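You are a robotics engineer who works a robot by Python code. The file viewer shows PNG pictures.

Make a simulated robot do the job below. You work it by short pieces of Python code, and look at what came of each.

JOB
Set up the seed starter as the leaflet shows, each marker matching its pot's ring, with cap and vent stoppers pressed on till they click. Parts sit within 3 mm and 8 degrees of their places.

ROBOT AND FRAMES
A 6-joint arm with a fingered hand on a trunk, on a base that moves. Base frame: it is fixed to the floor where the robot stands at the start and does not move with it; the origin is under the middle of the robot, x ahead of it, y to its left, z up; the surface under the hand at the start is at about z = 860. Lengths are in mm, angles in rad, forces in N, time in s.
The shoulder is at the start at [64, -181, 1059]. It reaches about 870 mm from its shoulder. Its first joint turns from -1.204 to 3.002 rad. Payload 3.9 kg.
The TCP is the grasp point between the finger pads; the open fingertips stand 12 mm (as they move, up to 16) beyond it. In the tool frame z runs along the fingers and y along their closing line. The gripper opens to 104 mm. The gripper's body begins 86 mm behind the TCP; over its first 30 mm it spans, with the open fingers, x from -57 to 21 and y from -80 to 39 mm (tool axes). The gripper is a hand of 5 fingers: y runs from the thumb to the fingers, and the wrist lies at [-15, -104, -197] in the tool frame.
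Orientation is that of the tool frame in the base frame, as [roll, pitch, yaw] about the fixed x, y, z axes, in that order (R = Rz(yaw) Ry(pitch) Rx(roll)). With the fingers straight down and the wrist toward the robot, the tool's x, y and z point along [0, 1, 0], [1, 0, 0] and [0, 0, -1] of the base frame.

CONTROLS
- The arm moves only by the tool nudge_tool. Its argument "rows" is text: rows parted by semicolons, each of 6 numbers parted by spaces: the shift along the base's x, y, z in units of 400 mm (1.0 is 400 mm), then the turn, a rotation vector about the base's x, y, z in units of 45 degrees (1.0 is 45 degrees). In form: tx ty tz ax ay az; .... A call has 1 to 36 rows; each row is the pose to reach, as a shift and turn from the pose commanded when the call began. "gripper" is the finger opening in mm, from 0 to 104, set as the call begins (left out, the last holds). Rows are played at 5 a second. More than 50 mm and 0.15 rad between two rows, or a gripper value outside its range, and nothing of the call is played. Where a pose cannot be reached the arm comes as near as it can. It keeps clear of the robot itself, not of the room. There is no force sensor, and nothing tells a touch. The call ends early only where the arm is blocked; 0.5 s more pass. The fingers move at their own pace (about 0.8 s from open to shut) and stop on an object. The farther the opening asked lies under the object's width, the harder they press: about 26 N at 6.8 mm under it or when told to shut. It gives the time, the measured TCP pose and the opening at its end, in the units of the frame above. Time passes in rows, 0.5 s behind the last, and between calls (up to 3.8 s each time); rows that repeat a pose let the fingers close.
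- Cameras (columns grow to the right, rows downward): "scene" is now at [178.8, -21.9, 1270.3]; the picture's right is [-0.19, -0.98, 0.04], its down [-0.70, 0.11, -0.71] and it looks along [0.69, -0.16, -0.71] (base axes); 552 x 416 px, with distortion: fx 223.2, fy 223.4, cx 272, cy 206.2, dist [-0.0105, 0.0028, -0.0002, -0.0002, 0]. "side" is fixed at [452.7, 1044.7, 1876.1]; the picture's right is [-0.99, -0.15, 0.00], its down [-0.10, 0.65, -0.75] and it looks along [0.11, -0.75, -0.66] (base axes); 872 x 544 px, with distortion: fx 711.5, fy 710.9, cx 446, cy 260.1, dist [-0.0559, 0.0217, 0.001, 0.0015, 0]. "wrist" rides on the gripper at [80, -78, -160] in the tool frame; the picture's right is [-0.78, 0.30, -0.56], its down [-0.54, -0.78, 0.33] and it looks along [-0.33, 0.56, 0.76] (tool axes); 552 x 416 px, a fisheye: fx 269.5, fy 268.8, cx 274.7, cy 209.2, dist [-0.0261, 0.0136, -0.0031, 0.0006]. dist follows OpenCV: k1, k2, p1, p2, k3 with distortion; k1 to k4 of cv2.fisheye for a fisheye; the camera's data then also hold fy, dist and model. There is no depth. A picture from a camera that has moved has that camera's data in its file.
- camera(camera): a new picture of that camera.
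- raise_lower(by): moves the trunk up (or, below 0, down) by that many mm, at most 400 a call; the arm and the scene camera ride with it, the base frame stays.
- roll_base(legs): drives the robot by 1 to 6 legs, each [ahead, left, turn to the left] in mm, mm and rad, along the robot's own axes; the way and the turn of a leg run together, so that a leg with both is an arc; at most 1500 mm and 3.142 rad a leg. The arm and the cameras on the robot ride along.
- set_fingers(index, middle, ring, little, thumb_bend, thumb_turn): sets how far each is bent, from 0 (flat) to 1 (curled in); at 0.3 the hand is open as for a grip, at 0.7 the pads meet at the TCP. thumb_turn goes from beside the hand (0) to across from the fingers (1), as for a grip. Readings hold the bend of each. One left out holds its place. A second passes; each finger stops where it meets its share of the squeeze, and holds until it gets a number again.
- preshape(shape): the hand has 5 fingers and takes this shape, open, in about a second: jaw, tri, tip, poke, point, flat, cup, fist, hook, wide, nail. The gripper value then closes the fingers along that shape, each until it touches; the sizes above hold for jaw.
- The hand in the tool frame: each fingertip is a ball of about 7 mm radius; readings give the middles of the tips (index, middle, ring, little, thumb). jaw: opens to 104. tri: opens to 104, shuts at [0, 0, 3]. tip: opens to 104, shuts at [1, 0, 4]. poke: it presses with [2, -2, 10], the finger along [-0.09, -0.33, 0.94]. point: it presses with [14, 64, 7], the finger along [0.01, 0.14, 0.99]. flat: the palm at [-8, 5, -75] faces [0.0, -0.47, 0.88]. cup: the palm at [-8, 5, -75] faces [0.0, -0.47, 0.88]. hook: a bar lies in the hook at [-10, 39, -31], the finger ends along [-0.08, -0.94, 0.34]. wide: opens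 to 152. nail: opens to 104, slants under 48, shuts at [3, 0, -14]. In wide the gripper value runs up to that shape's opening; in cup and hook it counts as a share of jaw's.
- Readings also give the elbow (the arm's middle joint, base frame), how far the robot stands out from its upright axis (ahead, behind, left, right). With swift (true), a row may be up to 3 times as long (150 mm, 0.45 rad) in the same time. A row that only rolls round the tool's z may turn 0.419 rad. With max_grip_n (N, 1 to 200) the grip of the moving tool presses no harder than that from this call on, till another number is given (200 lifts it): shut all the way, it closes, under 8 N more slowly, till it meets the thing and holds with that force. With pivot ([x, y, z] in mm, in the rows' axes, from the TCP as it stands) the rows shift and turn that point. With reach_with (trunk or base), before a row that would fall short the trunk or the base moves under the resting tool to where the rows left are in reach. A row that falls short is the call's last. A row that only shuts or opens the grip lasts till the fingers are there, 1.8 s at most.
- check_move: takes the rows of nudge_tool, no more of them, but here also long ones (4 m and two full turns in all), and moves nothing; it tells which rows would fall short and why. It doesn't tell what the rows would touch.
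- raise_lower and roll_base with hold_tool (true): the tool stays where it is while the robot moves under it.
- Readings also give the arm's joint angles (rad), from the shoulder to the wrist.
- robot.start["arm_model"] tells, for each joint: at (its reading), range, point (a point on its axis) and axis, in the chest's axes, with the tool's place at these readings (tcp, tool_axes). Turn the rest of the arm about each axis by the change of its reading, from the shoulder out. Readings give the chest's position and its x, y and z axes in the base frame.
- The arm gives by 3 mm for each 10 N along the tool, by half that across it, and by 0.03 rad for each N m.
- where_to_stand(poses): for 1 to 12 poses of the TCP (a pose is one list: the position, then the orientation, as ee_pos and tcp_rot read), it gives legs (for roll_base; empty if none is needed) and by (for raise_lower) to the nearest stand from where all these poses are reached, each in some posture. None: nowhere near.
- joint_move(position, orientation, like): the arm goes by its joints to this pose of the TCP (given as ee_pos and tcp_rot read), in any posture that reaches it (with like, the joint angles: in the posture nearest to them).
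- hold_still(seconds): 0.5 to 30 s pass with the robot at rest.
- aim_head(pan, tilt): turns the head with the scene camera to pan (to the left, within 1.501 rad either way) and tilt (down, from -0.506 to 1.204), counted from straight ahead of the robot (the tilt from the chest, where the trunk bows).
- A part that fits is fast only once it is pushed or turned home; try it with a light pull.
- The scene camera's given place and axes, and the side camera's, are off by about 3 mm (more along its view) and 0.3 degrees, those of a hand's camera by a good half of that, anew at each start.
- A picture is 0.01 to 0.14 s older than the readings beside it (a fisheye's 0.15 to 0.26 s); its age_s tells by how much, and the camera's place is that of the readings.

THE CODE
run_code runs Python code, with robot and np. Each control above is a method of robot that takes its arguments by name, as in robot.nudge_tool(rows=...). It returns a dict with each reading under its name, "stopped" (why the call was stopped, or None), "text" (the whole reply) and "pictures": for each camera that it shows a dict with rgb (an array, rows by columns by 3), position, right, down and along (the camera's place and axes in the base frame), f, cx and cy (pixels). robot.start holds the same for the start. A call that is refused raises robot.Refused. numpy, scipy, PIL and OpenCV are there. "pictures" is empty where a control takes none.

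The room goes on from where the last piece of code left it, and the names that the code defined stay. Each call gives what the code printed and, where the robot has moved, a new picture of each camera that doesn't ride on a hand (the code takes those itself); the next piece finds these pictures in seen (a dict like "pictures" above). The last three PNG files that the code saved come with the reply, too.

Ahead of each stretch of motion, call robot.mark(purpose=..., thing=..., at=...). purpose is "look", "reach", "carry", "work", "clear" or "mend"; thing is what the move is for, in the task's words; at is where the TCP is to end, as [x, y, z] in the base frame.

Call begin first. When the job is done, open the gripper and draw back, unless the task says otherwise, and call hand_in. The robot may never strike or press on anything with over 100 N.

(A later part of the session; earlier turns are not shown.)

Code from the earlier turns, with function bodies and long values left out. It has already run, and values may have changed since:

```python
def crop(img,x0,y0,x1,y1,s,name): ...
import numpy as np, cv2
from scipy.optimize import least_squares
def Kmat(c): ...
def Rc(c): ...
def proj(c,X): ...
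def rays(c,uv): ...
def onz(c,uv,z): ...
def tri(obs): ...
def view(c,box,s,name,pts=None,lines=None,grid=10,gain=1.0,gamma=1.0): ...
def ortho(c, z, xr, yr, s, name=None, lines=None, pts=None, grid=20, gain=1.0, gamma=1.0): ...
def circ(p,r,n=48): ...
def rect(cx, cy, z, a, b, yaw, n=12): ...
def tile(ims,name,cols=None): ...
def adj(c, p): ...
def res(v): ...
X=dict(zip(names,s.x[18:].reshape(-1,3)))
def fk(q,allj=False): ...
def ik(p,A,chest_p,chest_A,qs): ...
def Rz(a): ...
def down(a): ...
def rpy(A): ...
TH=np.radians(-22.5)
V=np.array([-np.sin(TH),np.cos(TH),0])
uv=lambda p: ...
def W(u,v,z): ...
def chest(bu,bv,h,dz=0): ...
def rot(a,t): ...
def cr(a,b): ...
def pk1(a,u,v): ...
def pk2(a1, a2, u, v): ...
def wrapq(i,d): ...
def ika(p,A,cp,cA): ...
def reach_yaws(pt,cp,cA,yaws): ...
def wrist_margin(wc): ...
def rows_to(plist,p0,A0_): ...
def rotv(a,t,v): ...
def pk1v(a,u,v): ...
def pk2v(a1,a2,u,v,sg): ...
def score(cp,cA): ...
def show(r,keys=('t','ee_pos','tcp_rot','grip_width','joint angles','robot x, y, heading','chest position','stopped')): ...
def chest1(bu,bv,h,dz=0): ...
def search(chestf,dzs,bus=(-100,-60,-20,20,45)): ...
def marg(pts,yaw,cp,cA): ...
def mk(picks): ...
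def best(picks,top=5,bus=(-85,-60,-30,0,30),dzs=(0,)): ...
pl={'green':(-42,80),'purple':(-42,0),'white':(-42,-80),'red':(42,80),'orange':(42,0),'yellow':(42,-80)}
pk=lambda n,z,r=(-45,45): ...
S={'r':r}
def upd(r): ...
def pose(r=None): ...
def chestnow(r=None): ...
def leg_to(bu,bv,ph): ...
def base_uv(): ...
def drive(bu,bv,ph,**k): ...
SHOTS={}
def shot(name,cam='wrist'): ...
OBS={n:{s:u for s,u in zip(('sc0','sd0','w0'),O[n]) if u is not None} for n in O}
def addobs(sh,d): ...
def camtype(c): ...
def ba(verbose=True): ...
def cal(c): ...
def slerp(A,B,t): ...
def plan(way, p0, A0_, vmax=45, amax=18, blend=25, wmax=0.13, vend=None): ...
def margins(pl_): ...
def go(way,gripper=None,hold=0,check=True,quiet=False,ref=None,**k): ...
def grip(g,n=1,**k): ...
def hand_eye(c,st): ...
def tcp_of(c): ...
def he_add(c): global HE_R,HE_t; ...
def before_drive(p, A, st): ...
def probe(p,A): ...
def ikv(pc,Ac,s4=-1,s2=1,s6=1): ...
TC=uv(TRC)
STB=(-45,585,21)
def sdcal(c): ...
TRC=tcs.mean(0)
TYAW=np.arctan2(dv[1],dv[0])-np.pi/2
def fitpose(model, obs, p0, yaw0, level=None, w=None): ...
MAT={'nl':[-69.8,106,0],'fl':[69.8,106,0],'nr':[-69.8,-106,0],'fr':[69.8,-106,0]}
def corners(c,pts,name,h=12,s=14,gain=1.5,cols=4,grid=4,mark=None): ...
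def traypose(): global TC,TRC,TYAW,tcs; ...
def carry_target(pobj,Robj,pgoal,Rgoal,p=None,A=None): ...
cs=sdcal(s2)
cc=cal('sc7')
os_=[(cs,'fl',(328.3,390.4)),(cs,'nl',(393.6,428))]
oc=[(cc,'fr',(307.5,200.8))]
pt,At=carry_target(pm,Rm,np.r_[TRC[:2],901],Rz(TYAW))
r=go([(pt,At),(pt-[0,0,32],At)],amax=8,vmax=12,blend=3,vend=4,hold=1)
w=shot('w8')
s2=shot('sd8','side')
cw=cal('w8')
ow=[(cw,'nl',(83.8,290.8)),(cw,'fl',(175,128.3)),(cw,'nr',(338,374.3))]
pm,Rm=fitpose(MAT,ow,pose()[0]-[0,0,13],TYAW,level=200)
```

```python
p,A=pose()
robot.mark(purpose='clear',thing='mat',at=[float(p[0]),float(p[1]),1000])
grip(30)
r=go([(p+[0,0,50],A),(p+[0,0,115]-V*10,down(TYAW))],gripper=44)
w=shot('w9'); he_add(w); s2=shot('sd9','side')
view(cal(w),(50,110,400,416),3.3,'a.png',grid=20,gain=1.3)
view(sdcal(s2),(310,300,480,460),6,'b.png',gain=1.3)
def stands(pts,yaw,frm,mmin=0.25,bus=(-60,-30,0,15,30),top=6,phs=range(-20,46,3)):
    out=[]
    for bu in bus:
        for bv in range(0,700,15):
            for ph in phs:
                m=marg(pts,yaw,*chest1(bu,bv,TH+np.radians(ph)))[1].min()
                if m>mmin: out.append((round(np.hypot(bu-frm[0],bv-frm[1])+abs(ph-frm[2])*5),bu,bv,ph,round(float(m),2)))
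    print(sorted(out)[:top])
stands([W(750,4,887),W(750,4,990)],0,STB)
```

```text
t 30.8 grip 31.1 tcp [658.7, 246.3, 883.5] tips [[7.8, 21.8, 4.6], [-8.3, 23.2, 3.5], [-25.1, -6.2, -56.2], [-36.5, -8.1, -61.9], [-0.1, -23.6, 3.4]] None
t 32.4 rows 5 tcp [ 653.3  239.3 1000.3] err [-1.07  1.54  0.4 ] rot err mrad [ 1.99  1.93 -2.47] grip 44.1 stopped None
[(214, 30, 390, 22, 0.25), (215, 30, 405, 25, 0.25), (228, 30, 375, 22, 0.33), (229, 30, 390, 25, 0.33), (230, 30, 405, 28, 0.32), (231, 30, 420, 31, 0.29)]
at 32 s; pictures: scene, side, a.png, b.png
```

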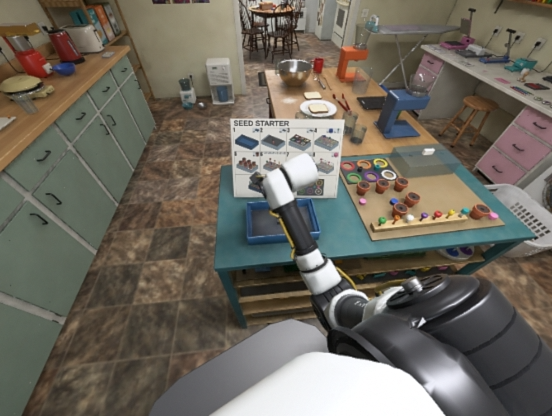

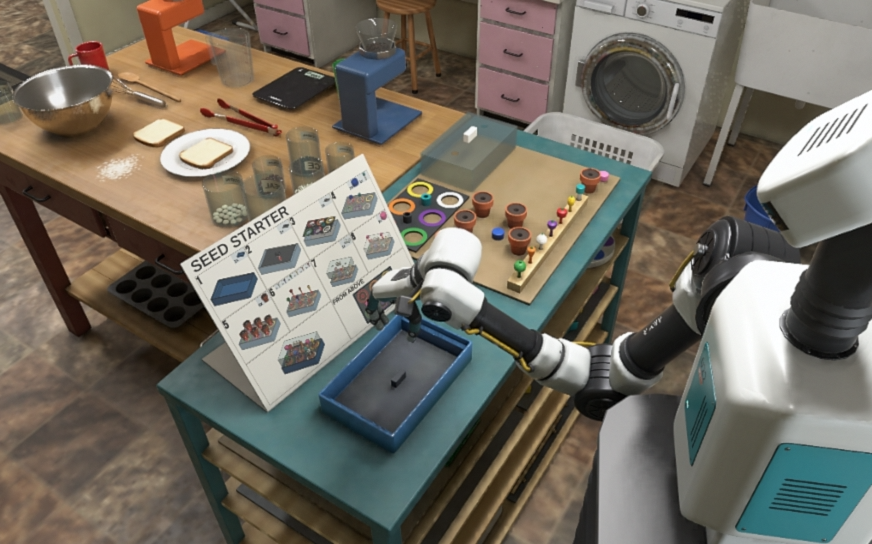

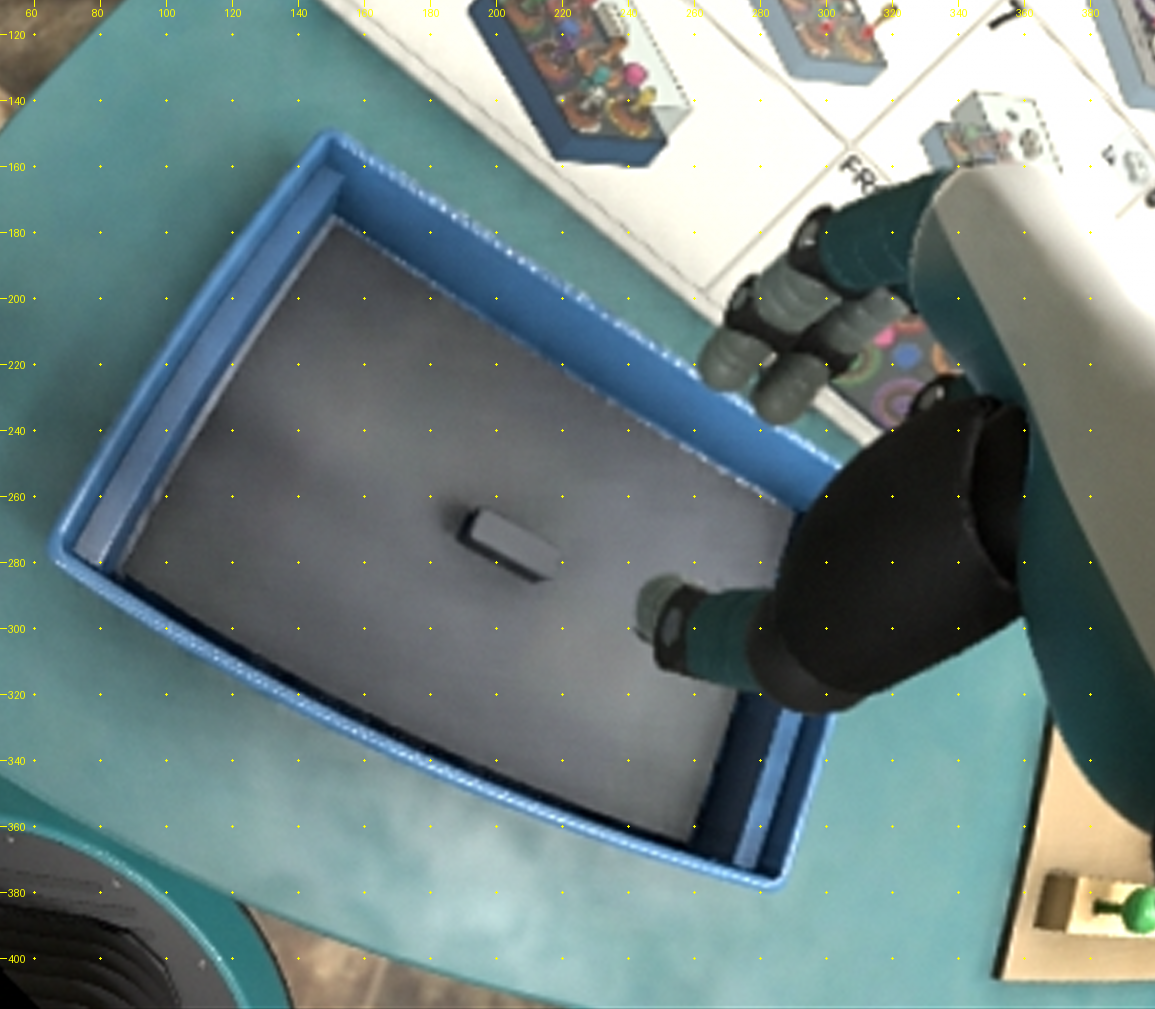

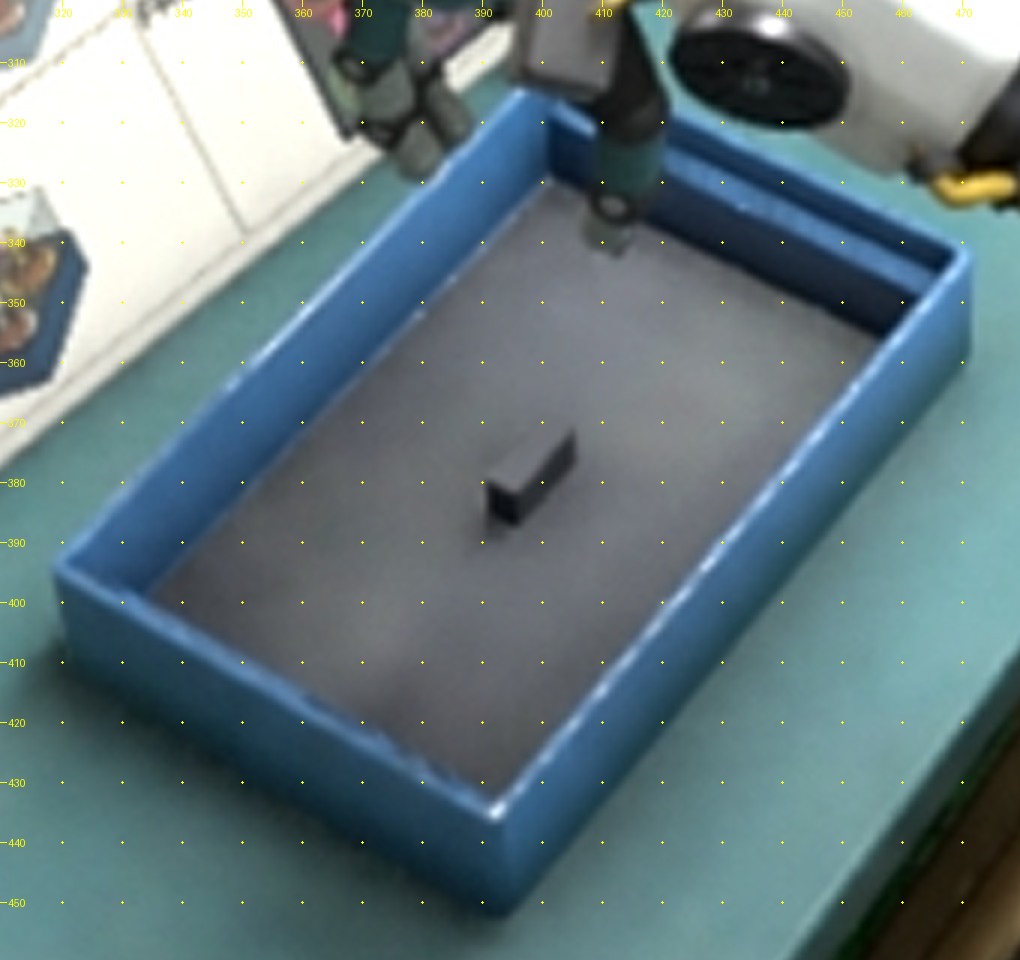

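```python
addobs('w8',{'t_nearL':(46,282.8),'t_farL':(178.2,82.7),'t_nearR':(382,385),'ledge_fi':(182.6,103),'ledge_ni':(72,289.3),'ledge_no':(57,282)})
corners(cal('w9'),[(66,277),(150,151),(287,377),(153,163),(81,281),(275,373)],'a.png',cols=3,gain=1.4,mark=[X[n] for n in ['t_nearL','t_farL','t_nearR']])
for yaw in (90,-90,45,-45):
  for dz in (0,-120):
    out=[]
    for bu in (0,30):
        for bv in range(-200,600,20):
            for ph in range(-20,80,5):
                m=marg([W(750,44,887),W(750,44,960)],yaw,*chest1(bu,bv,TH+np.radians(ph),dz))[1].min()
                out.append((round(float(m),2),bu,bv,ph))
    print('pick',yaw,dz,sorted(out)[::-1][:3])
    out=[]
    for bu in (-70,0):
        for bv in range(300,800,20):
            for ph in range(-20,80,5):
                m=marg([W(*TC,915),W(*TC,980)],yaw,*chest1(bu,bv,TH+np.radians(ph),dz))[1].min()
                out.append((round(float(m),2),bu,bv,ph))
    print('place',yaw,dz,sorted(out)[::-1][:3])
```

```text
pick 90 0 [(0.45, 30, -60, 65), (0.43, 30, -40, 65), (0.43, 30, -120, 70)]
place 90 0 [(0.65, -70, 300, 55), (0.64, -70, 360, 50), (0.61, -70, 480, 40)]
pick 90 -120 [(0.59, 30, -180, 70), (0.56, 30, -60, 60), (0.56, 30, -120, 65)]
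place 90 -120 [(0.48, -70, 300, 55), (0.47, -70, 360, 50), (0.46, -70, 540, 35)]
pick -90 0 [(0.33, 30, 400, 50), (0.29, 30, 420, 50), (0.28, 30, 380, 50)]
place -90 0 [(0.11, -70, 780, -5), (0.1, -70, 780, -10), (0.1, -70, 760, -5)]
pick -90 -120 [(0.19, 30, 520, 40), (0.16, 30, 500, 35), (0.15, 0, 480, 50)]
place -90 -120 [(0.04, -70, 780, -15), (0.03, -70, 760, -15), (-0.0, -70, 780, -20)]
pick 45 0 [(0.74, 30, 0, 50), (0.73, 30, 120, 40), (0.73, 30, 60, 45)]
place 45 0 [(0.72, -70, 780, 15), (0.69, -70, 760, 15), (0.67, -70, 740, 15)]
pick 45 -120 [(0.64, 0, 80, 45), (0.63, 0, 160, 40), (0.63, 0, -160, 65)]
place 45 -120 [(0.53, -70, 780, 15), (0.52, -70, 760, 15), (0.49, -70, 660, 20)]
pick -45 0 [(0.6, 30, 420, 35), (0.58, 30, 400, 35), (0.57, 0, 360, 40)]
place -45 0 [(0.26, -70, 780, 25), (0.25, -70, 740, 30), (0.21, 0, 780, 20)]
pick -45 -120 [(0.54, 30, 520, 30), (0.5, 30, 500, 30), (0.49, 0, 480, 35)]
place -45 -120 [(0.11, -70, 780, 25), (0.09, -70, 780, -10), (0.09, -70, 720, 30)]
at 32 s; pictures: a.png
```

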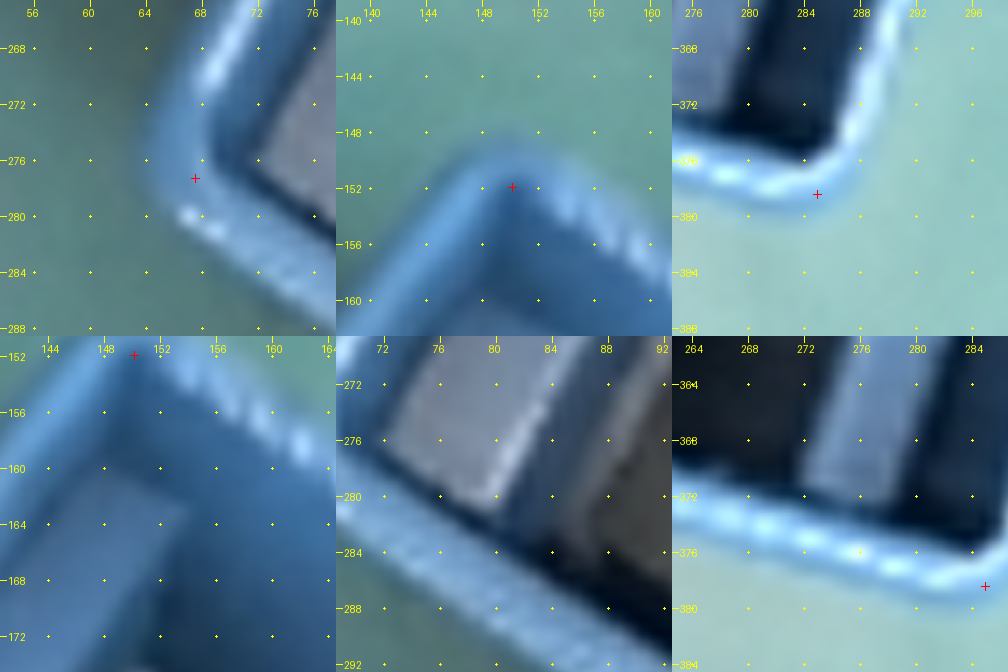

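```python
addobs('w9',{'t_nearL':(66.3,277.2),'t_farL':(149.8,150.3),'t_nearR':(286.6,378),'ledge_fi':(154,163),'ledge_ni':(80,281),'ledge_no':(71.5,276.2)})
ba(False); traypose()
for n in ['ledge_fi','ledge_ni','ledge_no']: print(n,Rz(-TYAW)@(X[n]-TRC),X[n][2])
view(sdcal(SHOTS['sd2']),(495,50,615,170),8,'a.png',gain=1.4)
dk=np.array([X['r_'+n] for n in pl]); DKC=dk.mean(0); print(uv(DKC),DKC)
c=cal('w2')
view(c,(130,0,180,45),20,'b.png',grid=5,lines=[circ(X['tube'],10),circ(X['tube'],4.5),circ(X['tube']-[0,0,21],10)])
c=cal('w1')
view(c,(20,5,215,150),6,'c.png',grid=0,lines=[rect(DKC[0],DKC[1],875.5,146,236,TH),circ(X['neck'],8),circ(X['tube'],10),circ(X['r_white'],19),circ(X['r_white'],29)])
```

```text
tray [655.51 247.43 909.68] [510.93 479.44] -2.191032227263711 [array([430.29, 360.94, 908.93]), array([582.28, 355.24, 910.05]), array([591.96, 598.33, 909.48]), array([439.18, 603.27, 910.27])]
ledge_fi [ 74.12 111.37 -13.09] 896.588088508586
ledge_ni [-71.4  122.45 -94.73] 814.9566146620098
ledge_no [-72.93 125.24 -42.35] 867.3320652365508
[750.36  44.92] [ 710.43 -245.65  876.13]
at 32 s; pictures: a.png, b.png, c.png
```

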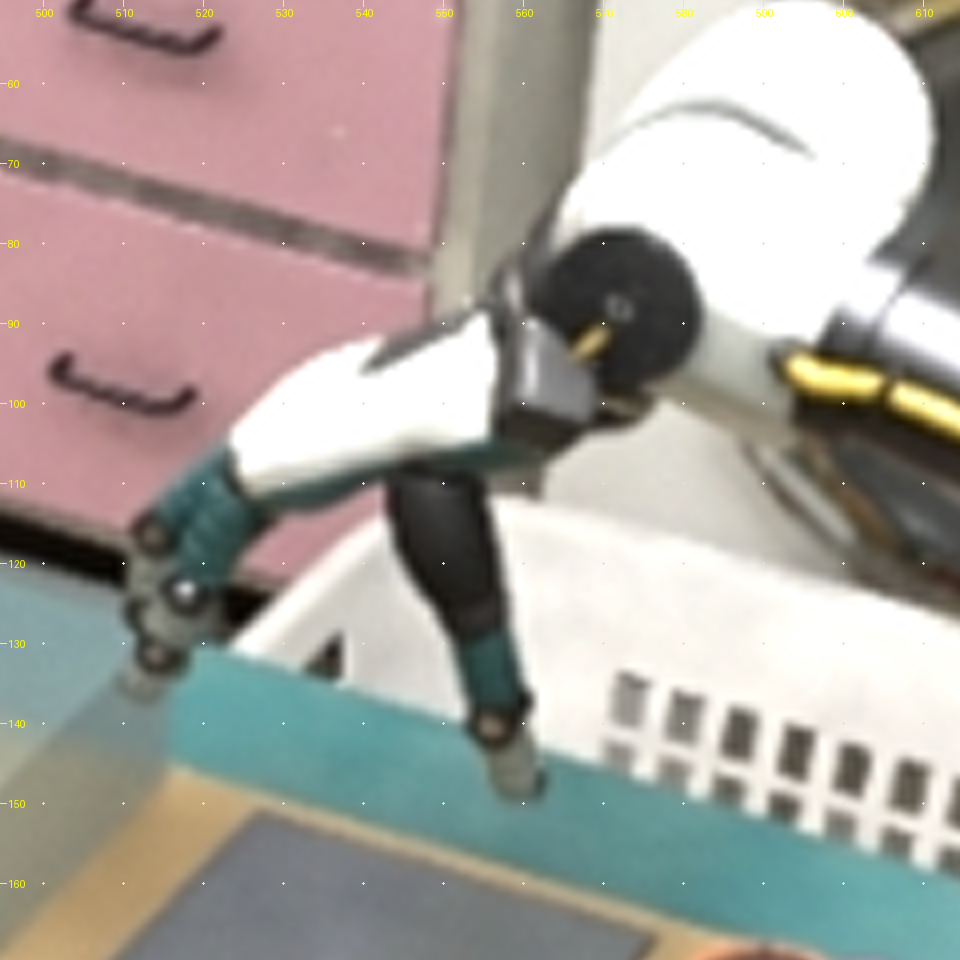

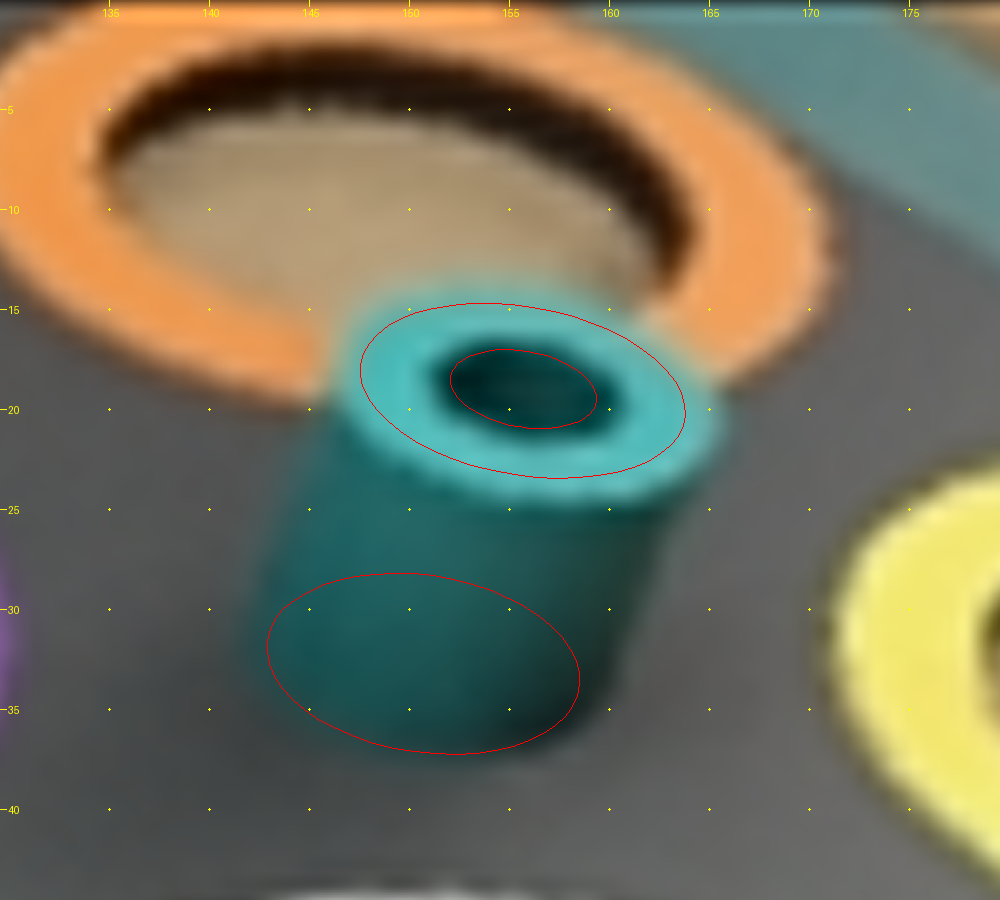

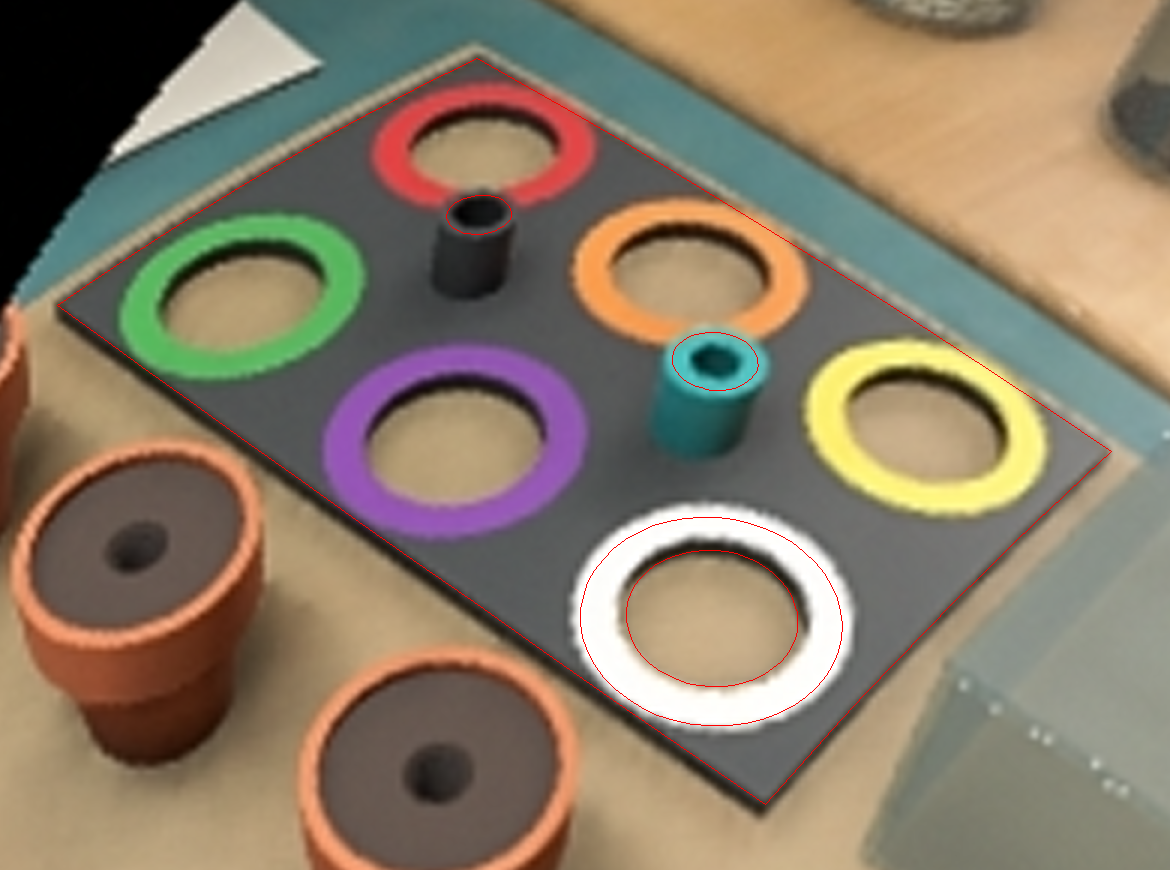

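```python
OBS.pop('ledge_ni'); OBS.pop('ledge_no')
tb=uv(X['tube']); print(tb, X['tube'])
for yaw in (70,80,90):
    for ph in (45,50,55,60,65):
        o1=sorted([(round(float(marg([W(*tb,888),W(*tb,965)],yaw,*chest1(bu,bv,TH+np.radians(ph)))[1].min()),2),bu,bv) for bu in (25,) for bv in range(-200,400,20)])[::-1]
        g1=[o for o in o1 if o[0]>0.25]
        o2=sorted([(round(float(marg([W(TC[0],TC[1]-40,912),W(TC[0],TC[1]-40,975)],yaw-2,*chest1(bu,bv,TH+np.radians(ph)))[1].min()),2),bu,bv) for bu in (-60,-20) for bv in range(0,700,20)])[::-1]
        g2=[o for o in o2 if o[0]>0.25]
        print(yaw,ph,'pick',o1[0],'v range',(min(o[2] for o in g1),max(o[2] for o in g1)) if g1 else None,'place',o2[0],(min(o[2] for o in g2),max(o[2] for o in g2)) if g2 else None)
```

```text
[750.48   5.36] [ 695.4  -282.24  896.63]
70 45 pick (0.47, 25, 40) v range (-120, 160) place (0.54, -60, 340) (180, 400)
70 50 pick (0.55, 25, 40) v range (-160, 140) place (0.57, -60, 280) (20, 360)
70 55 pick (0.61, 25, -40) v range (-200, 20) place (0.58, -60, 240) (0, 300)
70 60 pick (0.63, 25, -100) v range (-200, -40) place (0.6, -60, 200) (0, 260)
70 65 pick (0.61, 25, -160) v range (-200, -120) place (0.63, -60, 160) (0, 220)
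80 45 pick (0.28, 25, 20) v range (-20, 60) place (0.61, -60, 340) (60, 420)
80 50 pick (0.39, 25, 20) v range (-100, 120) place (0.6, -60, 300) (20, 360)
80 55 pick (0.47, 25, 20) v range (-140, 80) place (0.6, -60, 240) (0, 300)
80 60 pick (0.53, 25, -60) v range (-180, -20) place (0.64, -60, 200) (0, 260)
80 65 pick (0.53, 25, -120) v range (-200, -100) place (0.66, -60, 160) (0, 220)
90 45 pick (-1.0, 25, 380) v range None place (0.64, -60, 360) (80, 420)
90 50 pick (0.15, 25, 20) v range None place (0.63, -60, 300) (0, 380)
90 55 pick (0.28, 25, 20) v range (-40, 40) place (0.65, -60, 260) (0, 320)
90 60 pick (0.37, 25, 0) v range (-120, 20) place (0.64, -60, 200) (0, 260)
90 65 pick (0.42, 25, -80) v range (-160, -60) place (0.67, -60, 160) (0, 220)
at 32 s; pictures: none, as the robot has not moved
```

```python
robot.mark(purpose='reach',thing='ring deck',at=[float(X['tube'][0]),float(X['tube'][1]),890])
drive(25,85,50); p,A=pose(); print(uv(p),p[2],S['r']['stands out'])
AD=down(TH+np.radians(80))
r=go([(W(640,50,985),slerp(A,AD,.6)),(W(*tb,950),AD)],gripper=42); show(r); print(r['elbow'])
w=shot('w10'); he_add(w); s2=shot('sd10','side')
view(cal(w),(0,0,552,416),2.2,'a.png',grid=50,pts=np.array(list(X.values())))
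```

```text
leg [-245.9  -454.02    0.5 ] -> base [18.68 80.58 49.89] None
[562.18 249.86] 999.5 [536.0, 305.0, 284.0, 376.0]
CHECK: would fall short: row 5, 6, 7, 8, 9, 10 (row 5: the arm can't take that pose from this posture; short by 44.0 mm and 0.122 rad; another posture of the arm reaches the last pose; with reach_with the robot looks for a place from which the rows are in reach)
fingertips at the last pose, as now bent (base frame): [[705.0, -255.0, 946.0], [719.0, -263.0, 946.0], [714.0, -303.0, 1006.0], [722.0, -310.0, 1012.0], [680.0, -309.0, 947.0]] [ 0.26  0.3   0.26 -1.   -1.   -1.   -1.    0.31  0.61  0.48]
Traceback (most recent call last):
  File "code47", line 5, in <module>
    r=go([(W(640,50,985),slerp(A,AD,.6)),(W(*tb,950),AD)],gripper=42); show(r); print(r['elbow'])
  File "code21", line 34, in go
    if 'fall short' in t and 'no row' not in t.lower(): print('CHECK:',t,margins(pl_)); raise RuntimeError('would fall short')
                                                                                        ^^^^^^^^^^^^^^^^^^^^^^^^^^^^^^^^^^^^^^
RuntimeError: would fall short
at 37 s; pictures: scene, side
```

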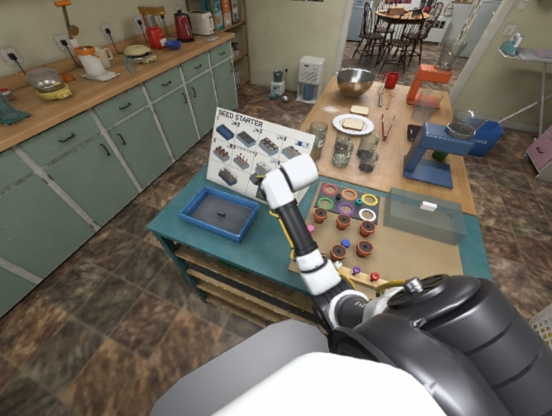

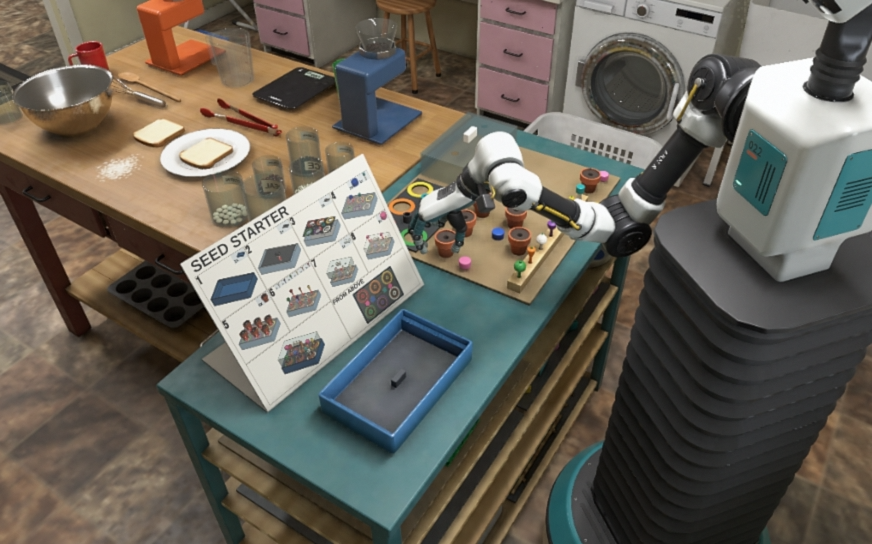

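```python
LQ=[X['leaf_r'],X['leaf_bl'],X['leaf_tl'],X['leaf_tr']]
aa,bb=np.meshgrid(np.linspace(0,1,40),np.linspace(0,1,30)); aa=aa.ravel()[:,None]; bb=bb.ravel()[:,None]
LEAF=(1-bb)*((1-aa)*LQ[0]+aa*LQ[1])+bb*((1-aa)*LQ[3]+aa*LQ[2])
from scipy.spatial import cKDTree
LT=cKDTree(LEAF)
HAND=np.array([[9,30,4,9],[-9,30,4,9],[0,-30,3,10],[9,45,-25,11],[-9,45,-25,11],[0,-42,-30,12],[5,45,-55,14],[-45,40,-55,14],[0,-40,-70,18],[0,20,-90,24],[-40,20,-90,22],[-15,-40,-120,42],[80,-78,-160,28],[-15,-104,-197,60],[-15,-70,-155,50]],float)
def leafgap(pl_,extra=None):
    H=HAND if extra is None else np.r_[HAND,extra]
    Pw=np.array([H[:,:3]@A.T+p for p,A in pl_]); d=LT.query(Pw.reshape(-1,3))[0].reshape(len(pl_),-1)-H[:,3]; return d.min()
def find_via(p1,A1,pre=(),post=(),n=400,zr=(975,1010),spread=110,seed=0,extra=None,mm=0.2,gap=35):
    p0,A0_=pose(); rs=np.random.RandomState(seed); pa,Aa=(pre[-1] if pre else (p0,A0_)); out=[]
    for i in range(n):
        f=rs.uniform(.3,.7); s=0 if i==0 else spread*rs.rand()
        pv=pa+(p1-pa)*f+np.r_[rs.randn(2)*s*.7,0]; pv[2]=rs.uniform(*zr); Av=slerp(Aa,A1,np.clip(f+rs.randn()*.25*(i>0),0,1.1))
        way=list(pre)+[(pv,Av),(p1,A1)]+list(post); pl_=plan(way,p0,A0_)
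        m=margins(pl_); g=leafgap(pl_,extra); L=np.linalg.norm(pv-pa)+np.linalg.norm(p1-pv)
        out.append((L+len(pl_)*5+3000*max(0,min(mm,m[-1]-.02,m[0]-.02)-m.min())+20*max(0,gap-g),m.min(),g,way))
    out.sort(key=lambda o:o[0]); b=out[0]; w_=b[3][len(pre)]
    print('via',uv(w_[0]),round(w_[0][2]),'yaw',round(np.degrees(np.arctan2(w_[1][1,1],w_[1][0,1])-TH)),'min margin',round(b[1],2),'leaf gap',round(b[2])); return b[3]
way=find_via(W(*tb,955),AD)
r=go(way,gripper=42); show(r); print(r['elbow'])
w=shot('w10'); he_add(w); s2=shot('sd10','side')
view(cal(w),(0,0,552,416),2.2,'a.png',grid=50,pts=np.array(list(X.values())))
```

```text
via [591.91 184.38] 976 yaw 56 min margin 0.24 leaf gap 37
t 40.2 rows 12 tcp [ 695.2 -283.6  955.3] err [-0.2  -1.36  0.3 ] rot err mrad [ 0.81 -1.7   3.64] grip 42.6 stopped None
{'t': 40.2, 'ee_pos': [695.2, -283.6, 955.3], 'tcp_rot': [3.14, 0.001, 2.578], 'grip_width': 42.6, 'joint angles': [0.264, 1.114, 0.0, 1.114, 1.585, -1.237, -1.016], 'robot x, y, heading': [48.1, 67.4, 0.478], 'chest position': [27.9, 49.7, 1322.3], 'stopped': None}
[342.4, -319.5, 1190.1]
at 40 s; pictures: scene, side, a.png
```

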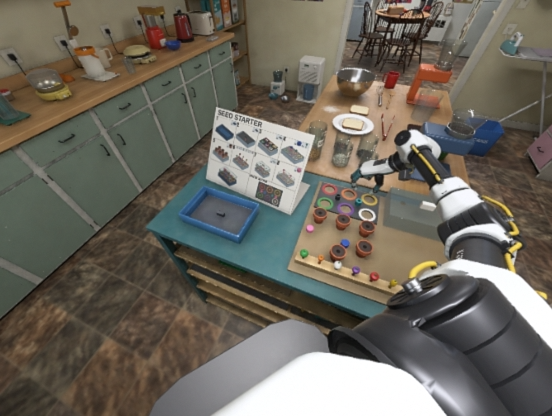

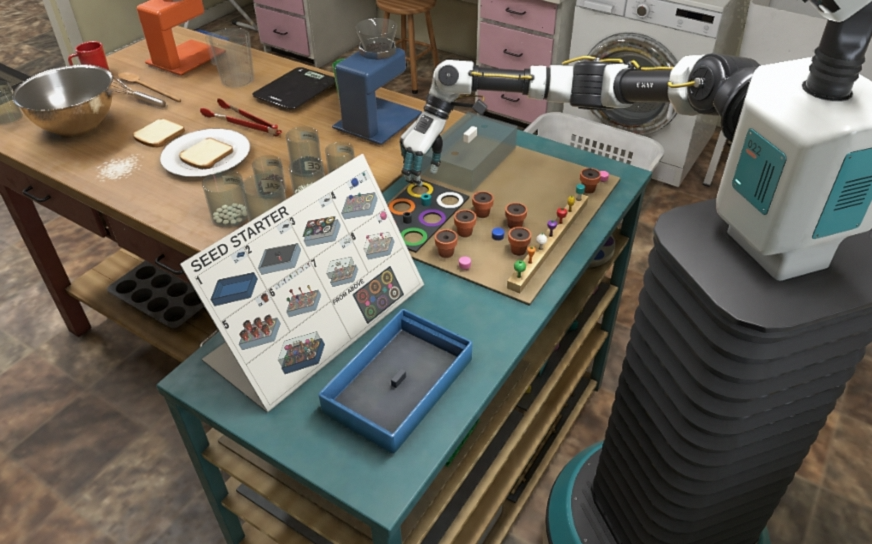

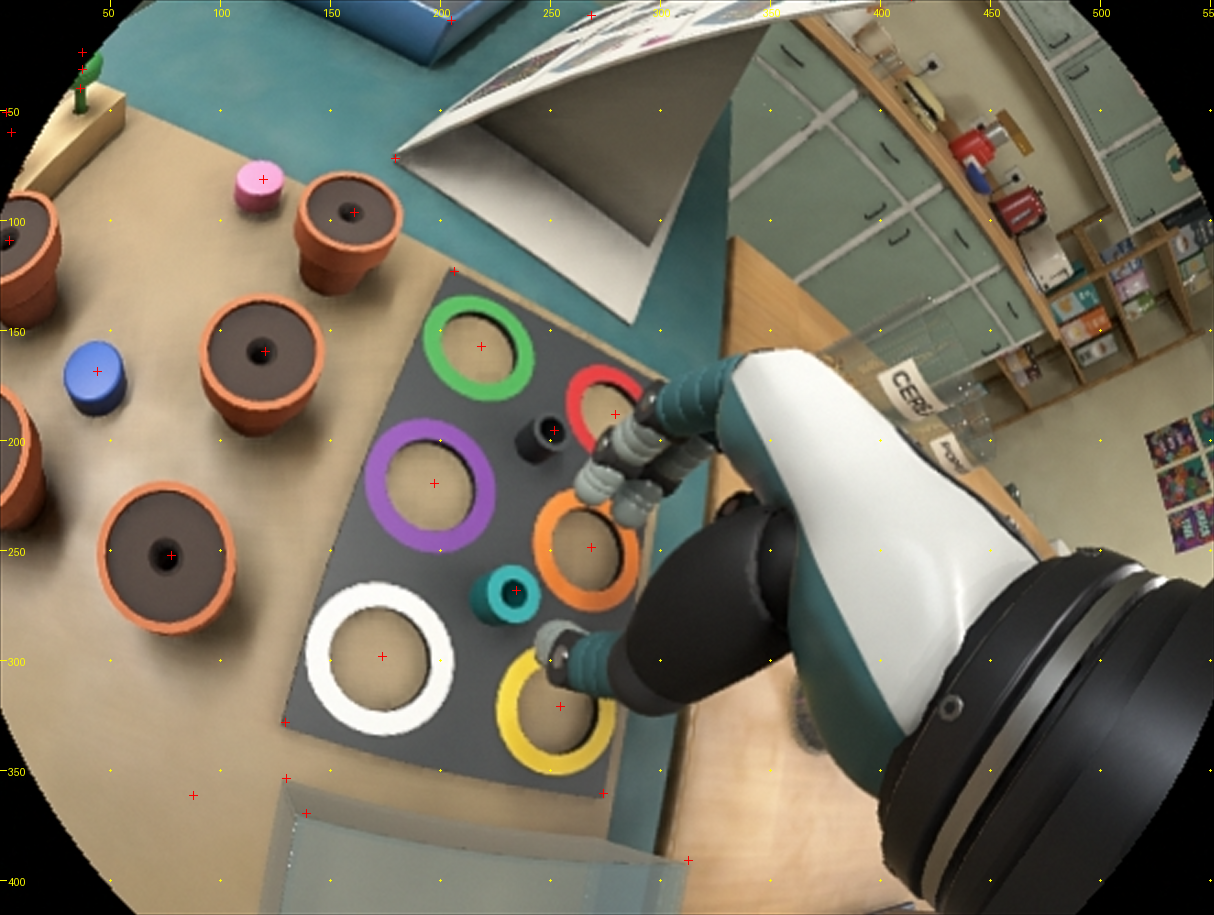

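```python
from scipy.ndimage import map_coordinates, gaussian_filter1d
def edgepts(c,P3,T3,rng=3.0,score=None,minmag=4):
    # P3: points on a model edge; T3: outward 3D direction. returns found pixels, validity, normals
    u=proj(c,P3); n=proj(c,P3+T3*0.3)-u
    tg=np.gradient(u,axis=0); nn=np.c_[tg[:,1],-tg[:,0]]; nn/=np.maximum(np.linalg.norm(nn,axis=1),1e-9)[:,None]; nn*=np.sign((nn*n).sum(1)+1e-12)[:,None]
    s=np.arange(-rng-1,rng+1.01,0.2); Q=u[:,None,:]+nn[:,None,:]*s[None,:,None]
    img=c['rgb'].astype(np.float32); H,Wd=img.shape[:2]
    prof=np.stack([cv2.remap(img[...,k],Q[...,0].astype(np.float32),Q[...,1].astype(np.float32),cv2.INTER_CUBIC) for k in range(3)],-1)
    if score is None: g=np.linalg.norm(gaussian_filter1d(prof,2.5,axis=1,order=1),axis=2)*5
    else: g=-gaussian_filter1d(score(prof),2.5,axis=1,order=1)*5
    g[:,:5]=0; g[:,-5:]=0; k=g.argmax(1); i=np.arange(len(k)); a,b,d=g[i,k-1],g[i,k],g[i,np.minimum(k+1,len(s)-1)]
    off=s[k]+0.2*np.clip(0.5*(a-d)/np.minimum(a-2*b+d,-1e-6),-1,1)
    ok=(b>minmag)&(k>5)&(k<len(s)-6)&(u[:,0]>4)&(u[:,0]<Wd-4)&(u[:,1]>4)&(u[:,1]<H-4)
    return u+nn*off[:,None],ok,nn
def fitcirc(c,p,r,rng=3,score=None,arc=None,fixr=False,it=2,minmag=4):
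    p=np.array(p,float)
    for k in range(it):
        t=np.linspace(0,2*np.pi,72,endpoint=False) if arc is None else np.radians(np.linspace(arc[0],arc[1],50))
        D=np.c_[np.cos(t),np.sin(t),0*t]; e,ok,nn=edgepts(c,p+r*D,D,rng if k==0 else min(rng,1.6),score,minmag)
        if ok.sum()<10: return None
        def f(v):
            rr=r if fixr else v[2]; return ((proj(c,np.r_[v[:2],p[2]]+rr*D[ok])-e[ok])*nn[ok]).sum(1)
        s=least_squares(f,np.r_[p[:2],r][:2 if fixr else 3],loss='cauchy',f_scale=0.3); p[:2]=s.x[:2]; r=r if fixr else s.x[2]
    inl=(abs(s.fun)<0.5).sum()/len(t); return p,r,round(float(inl),2)
sat=lambda pr:pr.max(-1)*1.0+ (pr.max(-1)-pr.min(-1))
potsc=lambda pr:pr[...,0]*1.0-pr[...,2]*0.5
for sh in ['w0','w1','w2','w4','w10']:
    c=cal(sh); print(sh)
    for n in pl:
        o=fitcirc(c,X['r_'+n],31.3,score=sat)
        if o: print('  ',n,o[0]-X['r_'+n],round(o[1],2),o[2])
```

```text
w0
   green [0.71 0.3  0.  ] 31.2 1.0
   purple [0.8  0.15 0.  ] 31.13 0.97
   white [ 1.25 -0.27  0.  ] 31.4 0.99
   red [ 0.59 -0.04  0.  ] 31.29 0.85
   orange [ 0.25 -0.21  0.  ] 31.21 0.85
   yellow [ 0.92 -0.26  0.  ] 31.36 1.0
w1
   green [1.41 1.13 0.  ] 31.19 1.0
   purple [1.2  0.69 0.  ] 31.1 0.99
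   white [1.5  0.28 0.  ] 31.26 1.0
   red [1.26 0.49 0.  ] 31.11 0.79
   orange [0.7 0.3 0. ] 31.0 0.86
   yellow [1.41 0.15 0.  ] 31.11 1.0
w2
   green [1.7  1.18 0.  ] 31.1 0.35
   purple [1.6  0.74 0.  ] 31.19 1.0
   white [1.85 0.13 0.  ] 31.29 0.96
   orange [0.95 0.28 0.  ] 30.96 0.53
   yellow [1.9  0.03 0.  ] 31.14 1.0
w4
   green [1.39 1.44 0.  ] 30.78 0.96
   purple [1.33 1.67 0.  ] 30.76 0.92
   white [1.52 1.69 0.  ] 31.28 0.78
   red [0.7  1.48 0.  ] 30.8 0.94
   orange [0.62 1.84 0.  ] 30.89 0.93
   yellow [1.06 1.95 0.  ] 30.95 0.9
w10
   green [-0.9   0.52  0.  ] 31.01 1.0
   purple [-1.17  0.04  0.  ] 31.07 1.0
   white [-0.84 -0.65  0.  ] 31.23 1.0
   red [-0.95 -0.39  0.  ] 31.33 0.61
   orange [-1.59 -0.59  0.  ] 30.95 0.79
   yellow [-1.11 -1.07  0.  ] 30.97 0.75
at 40 s; pictures: none, as the robot has not moved
```

```python
def potfit(c,p,rng=2.5):
    a=fitcirc(c,p,24.0,rng=rng,score=potsc); b=fitcirc(c,p,21.6,rng=rng,score=lambda pr:-potsc(pr))
    if a is None or b is None: return None
    return (a[0]+b[0])/2,a[1],b[1],min(a[2],b[2]),np.linalg.norm(a[0]-b[0])
def autoobs(shots,rings=True,pots='ABCDEF',verbose=True):
    for sh in shots:
        c=cal(sh); got=[]
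        if rings:
          for n in pl:
            o=fitcirc(c,X['r_'+n],31.15,score=sat); OBS['r_'+n].pop(sh,None)
            if o and o[2]>0.5 and abs(o[1]-31.15)<1: OBS['r_'+n][sh]=tuple(proj(c,o[0])[0]); got.append(n)
        for n in pots:
            n='pot'+n; o=potfit(c,X[n]); OBS[n].pop(sh,None)
            if o and o[3]>0.5 and o[4]<1.5: OBS[n][sh]=tuple(proj(c,o[0])[0]); got.append((n,round(o[1],1),round(o[2],1)))
        if verbose: print(sh,got)
for n in 'ABCDEF': X['pot'+n][2]=916.5
autoobs(['sc0','sd0','w0','w1','w2','w3','w4','w10'])
tealsc=lambda pr:pr[...,1]+pr[...,2]-pr[...,0]
for sh in ['w1','w2','w4','w10']:
    c=cal(sh); o=fitcirc(c,X['tube'],5.6,rng=2.5,score=lambda pr:-pr[...,1]); print(sh,o)
    if o: OBS['tube'][sh]=tuple(proj(c,o[0])[0])
ba(); traypose()
for n in ['r_'+k for k in pl]+['tube','neck']+['pot'+k for k in 'ABCDEF']: print(n,uv(X[n]),round(X[n][2],1))
view(cal('w10'),(115,110,300,375),4,'a.png',pts=np.array(list(X.values())))
view(cal('w10'),(10,60,150,200),7,'b.png',pts=np.array(list(X.values())))
```

```text
sc0 ['green', 'purple', 'white', 'red', 'orange', 'yellow', ('potB', np.float64(26.2), np.float64(19.9)), ('potC', np.float64(27.4), np.float64(20.0)), ('potD', np.float64(26.2), np.float64(20.3)), ('potE', np.float64(25.8), np.float64(20.5)), ('potF', np.float64(25.3), np.float64(20.7))]
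sd0 ['green', 'purple', 'white', 'orange', 'yellow', ('potA', np.float64(26.0), np.float64(20.0)), ('potB', np.float64(26.1), np.float64(19.9)), ('potC', np.float64(26.6), np.float64(20.0)), ('potD', np.float64(26.3), np.float64(20.0)), ('potE', np.float64(25.9), np.float64(20.0)), ('potF', np.float64(27.2), np.float64(19.8))]
w0 ['green', 'purple', 'white', 'red', 'orange', 'yellow', ('potA', np.float64(25.6), np.float64(20.3)), ('potB', np.float64(25.4), np.float64(20.5)), ('potC', np.float64(25.3), np.float64(20.5)), ('potD', np.float64(25.2), np.float64(20.8)), ('potE', np.float64(25.3), np.float64(20.9)), ('potF', np.float64(24.9), np.float64(21.0))]
w1 ['green', 'purple', 'white', 'red', 'orange', 'yellow', ('potB', np.float64(24.7), np.float64(21.2)), ('potC', np.float64(24.6), np.float64(21.2)), ('potD', np.float64(24.5), np.float64(21.3))]
w2 ['purple', 'white', 'orange', 'yellow', ('potB', np.float64(24.9), np.float64(21.3)), ('potC', np.float64(24.6), np.float64(21.3)), ('potD', np.float64(24.5), np.float64(21.3))]
w3 ['purple', 'white', 'yellow', ('potC', np.float64(24.4), np.float64(21.1)), ('potD', np.float64(24.4), np.float64(21.2))]
w4 ['green', 'purple', 'white', 'red', 'orange', 'yellow']
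w10 ['green', 'purple', 'white', 'red', 'orange', 'yellow', ('potA', np.float64(24.7), np.float64(21.2)), ('potB', np.float64(24.7), np.float64(21.4)), ('potC', np.float64(24.7), np.float64(21.4))]
w1 (array([ 695.24, -282.35,  896.63]), np.float64(5.754623820269254), 1.0)
w2 (array([ 695.33, -282.59,  896.63]), np.float64(5.779805179605208), 1.0)
w4 (array([ 695.22, -279.58,  896.63]), np.float64(5.324088324103928), 1.0)
w10 (array([ 693.82, -283.22,  896.63]), np.float64(5.929942880053729), 1.0)
mount sig [[-0.5  -0.27 -0.95 -0.23 -0.22  0.47]
 [ 0.57 -0.1   0.11 -0.72  0.26  0.39]
 [-0.06  1.12 -0.01  0.66 -0.08  0.09]]
{'sc0': [-0.2, -0.1, -0.1, 0.2, -0.1, 1.0], 'sc6': [-0.0, 0.0, -0.0, -0.3, -0.1, -0.6], 'sc7': [0.0, -0.0, -0.1, -0.0, 0.1, -0.1], 'sd0': [0.0, 0.0, -0.0, -0.0, 0.0, 0.0], 'w0': [1.2, 1.4, -1.6, -0.5, 0.6, 0.1], 'w1': [-0.9, -0.5, 1.1, 0.3, -0.6, -0.4], 'w10': [-0.2, 0.4, 1.3, 0.1, 0.3, -0.7], 'w2': [0.1, -0.5, -0.8, 0.6, -1.1, 0.1], 'w3': [-0.6, -0.2, -1.5, 0.4, -0.8, 0.2], 'w4': [0.7, 0.2, -0.1, -0.2, 1.6, 0.1], 'w5': [-0.7, -0.6, -2.4, 0.0, -1.2, 1.3], 'w6': [0.4, 0.4, 1.3, 1.5, 0.1, -0.3], 'w7': [0.6, -0.4, -0.6, -0.6, 1.1, -0.7], 'w8': [0.3, -0.4, 0.5, 0.2, 0.1, -0.8], 'w9': [-1.1, 1.1, 3.0, -1.3, -0.1, 1.5]}
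rms px 0.15090257685218253
sc0 []
sc6 []
sc7 []
sd0 [('tab_nl', 0.9)]
w0 []
w1 []
w10 []
w2 []
w3 []
w4 []
w5 []
w6 []
w7 []
w8 []
w9 []
tray [655.09 246.33 909.42] [510.95 478.27] -2.2043471633316893 [array([430.22, 359.76, 908.8 ]), array([582.35, 354.04, 909.8 ]), array([592.06, 597.16, 909.15]), array([439.19, 602.13, 909.92])]
r_green [709.   123.58] 876.5
r_purple [709.16  43.88] 876.2
r_white [709.27 -36.  ] 876.0
r_red [792.63 123.6 ] 876.6
r_orange [792.54  43.77] 876.6
r_yellow [792.77 -35.9 ] 876.3
tube [751.07   3.9 ] 895.8
neck [751.01  83.39] 895.4
potA [621.21 128.5 ] 916.9
potB [621.32  46.75] 916.6
potC [621.44 -35.28] 916.4
potD [536.48 -35.52] 916.3
potE [489.81  40.35] 916.7
potF [ 446.89 -252.95] 916.4
at 40 s; pictures: a.png, b.png
```

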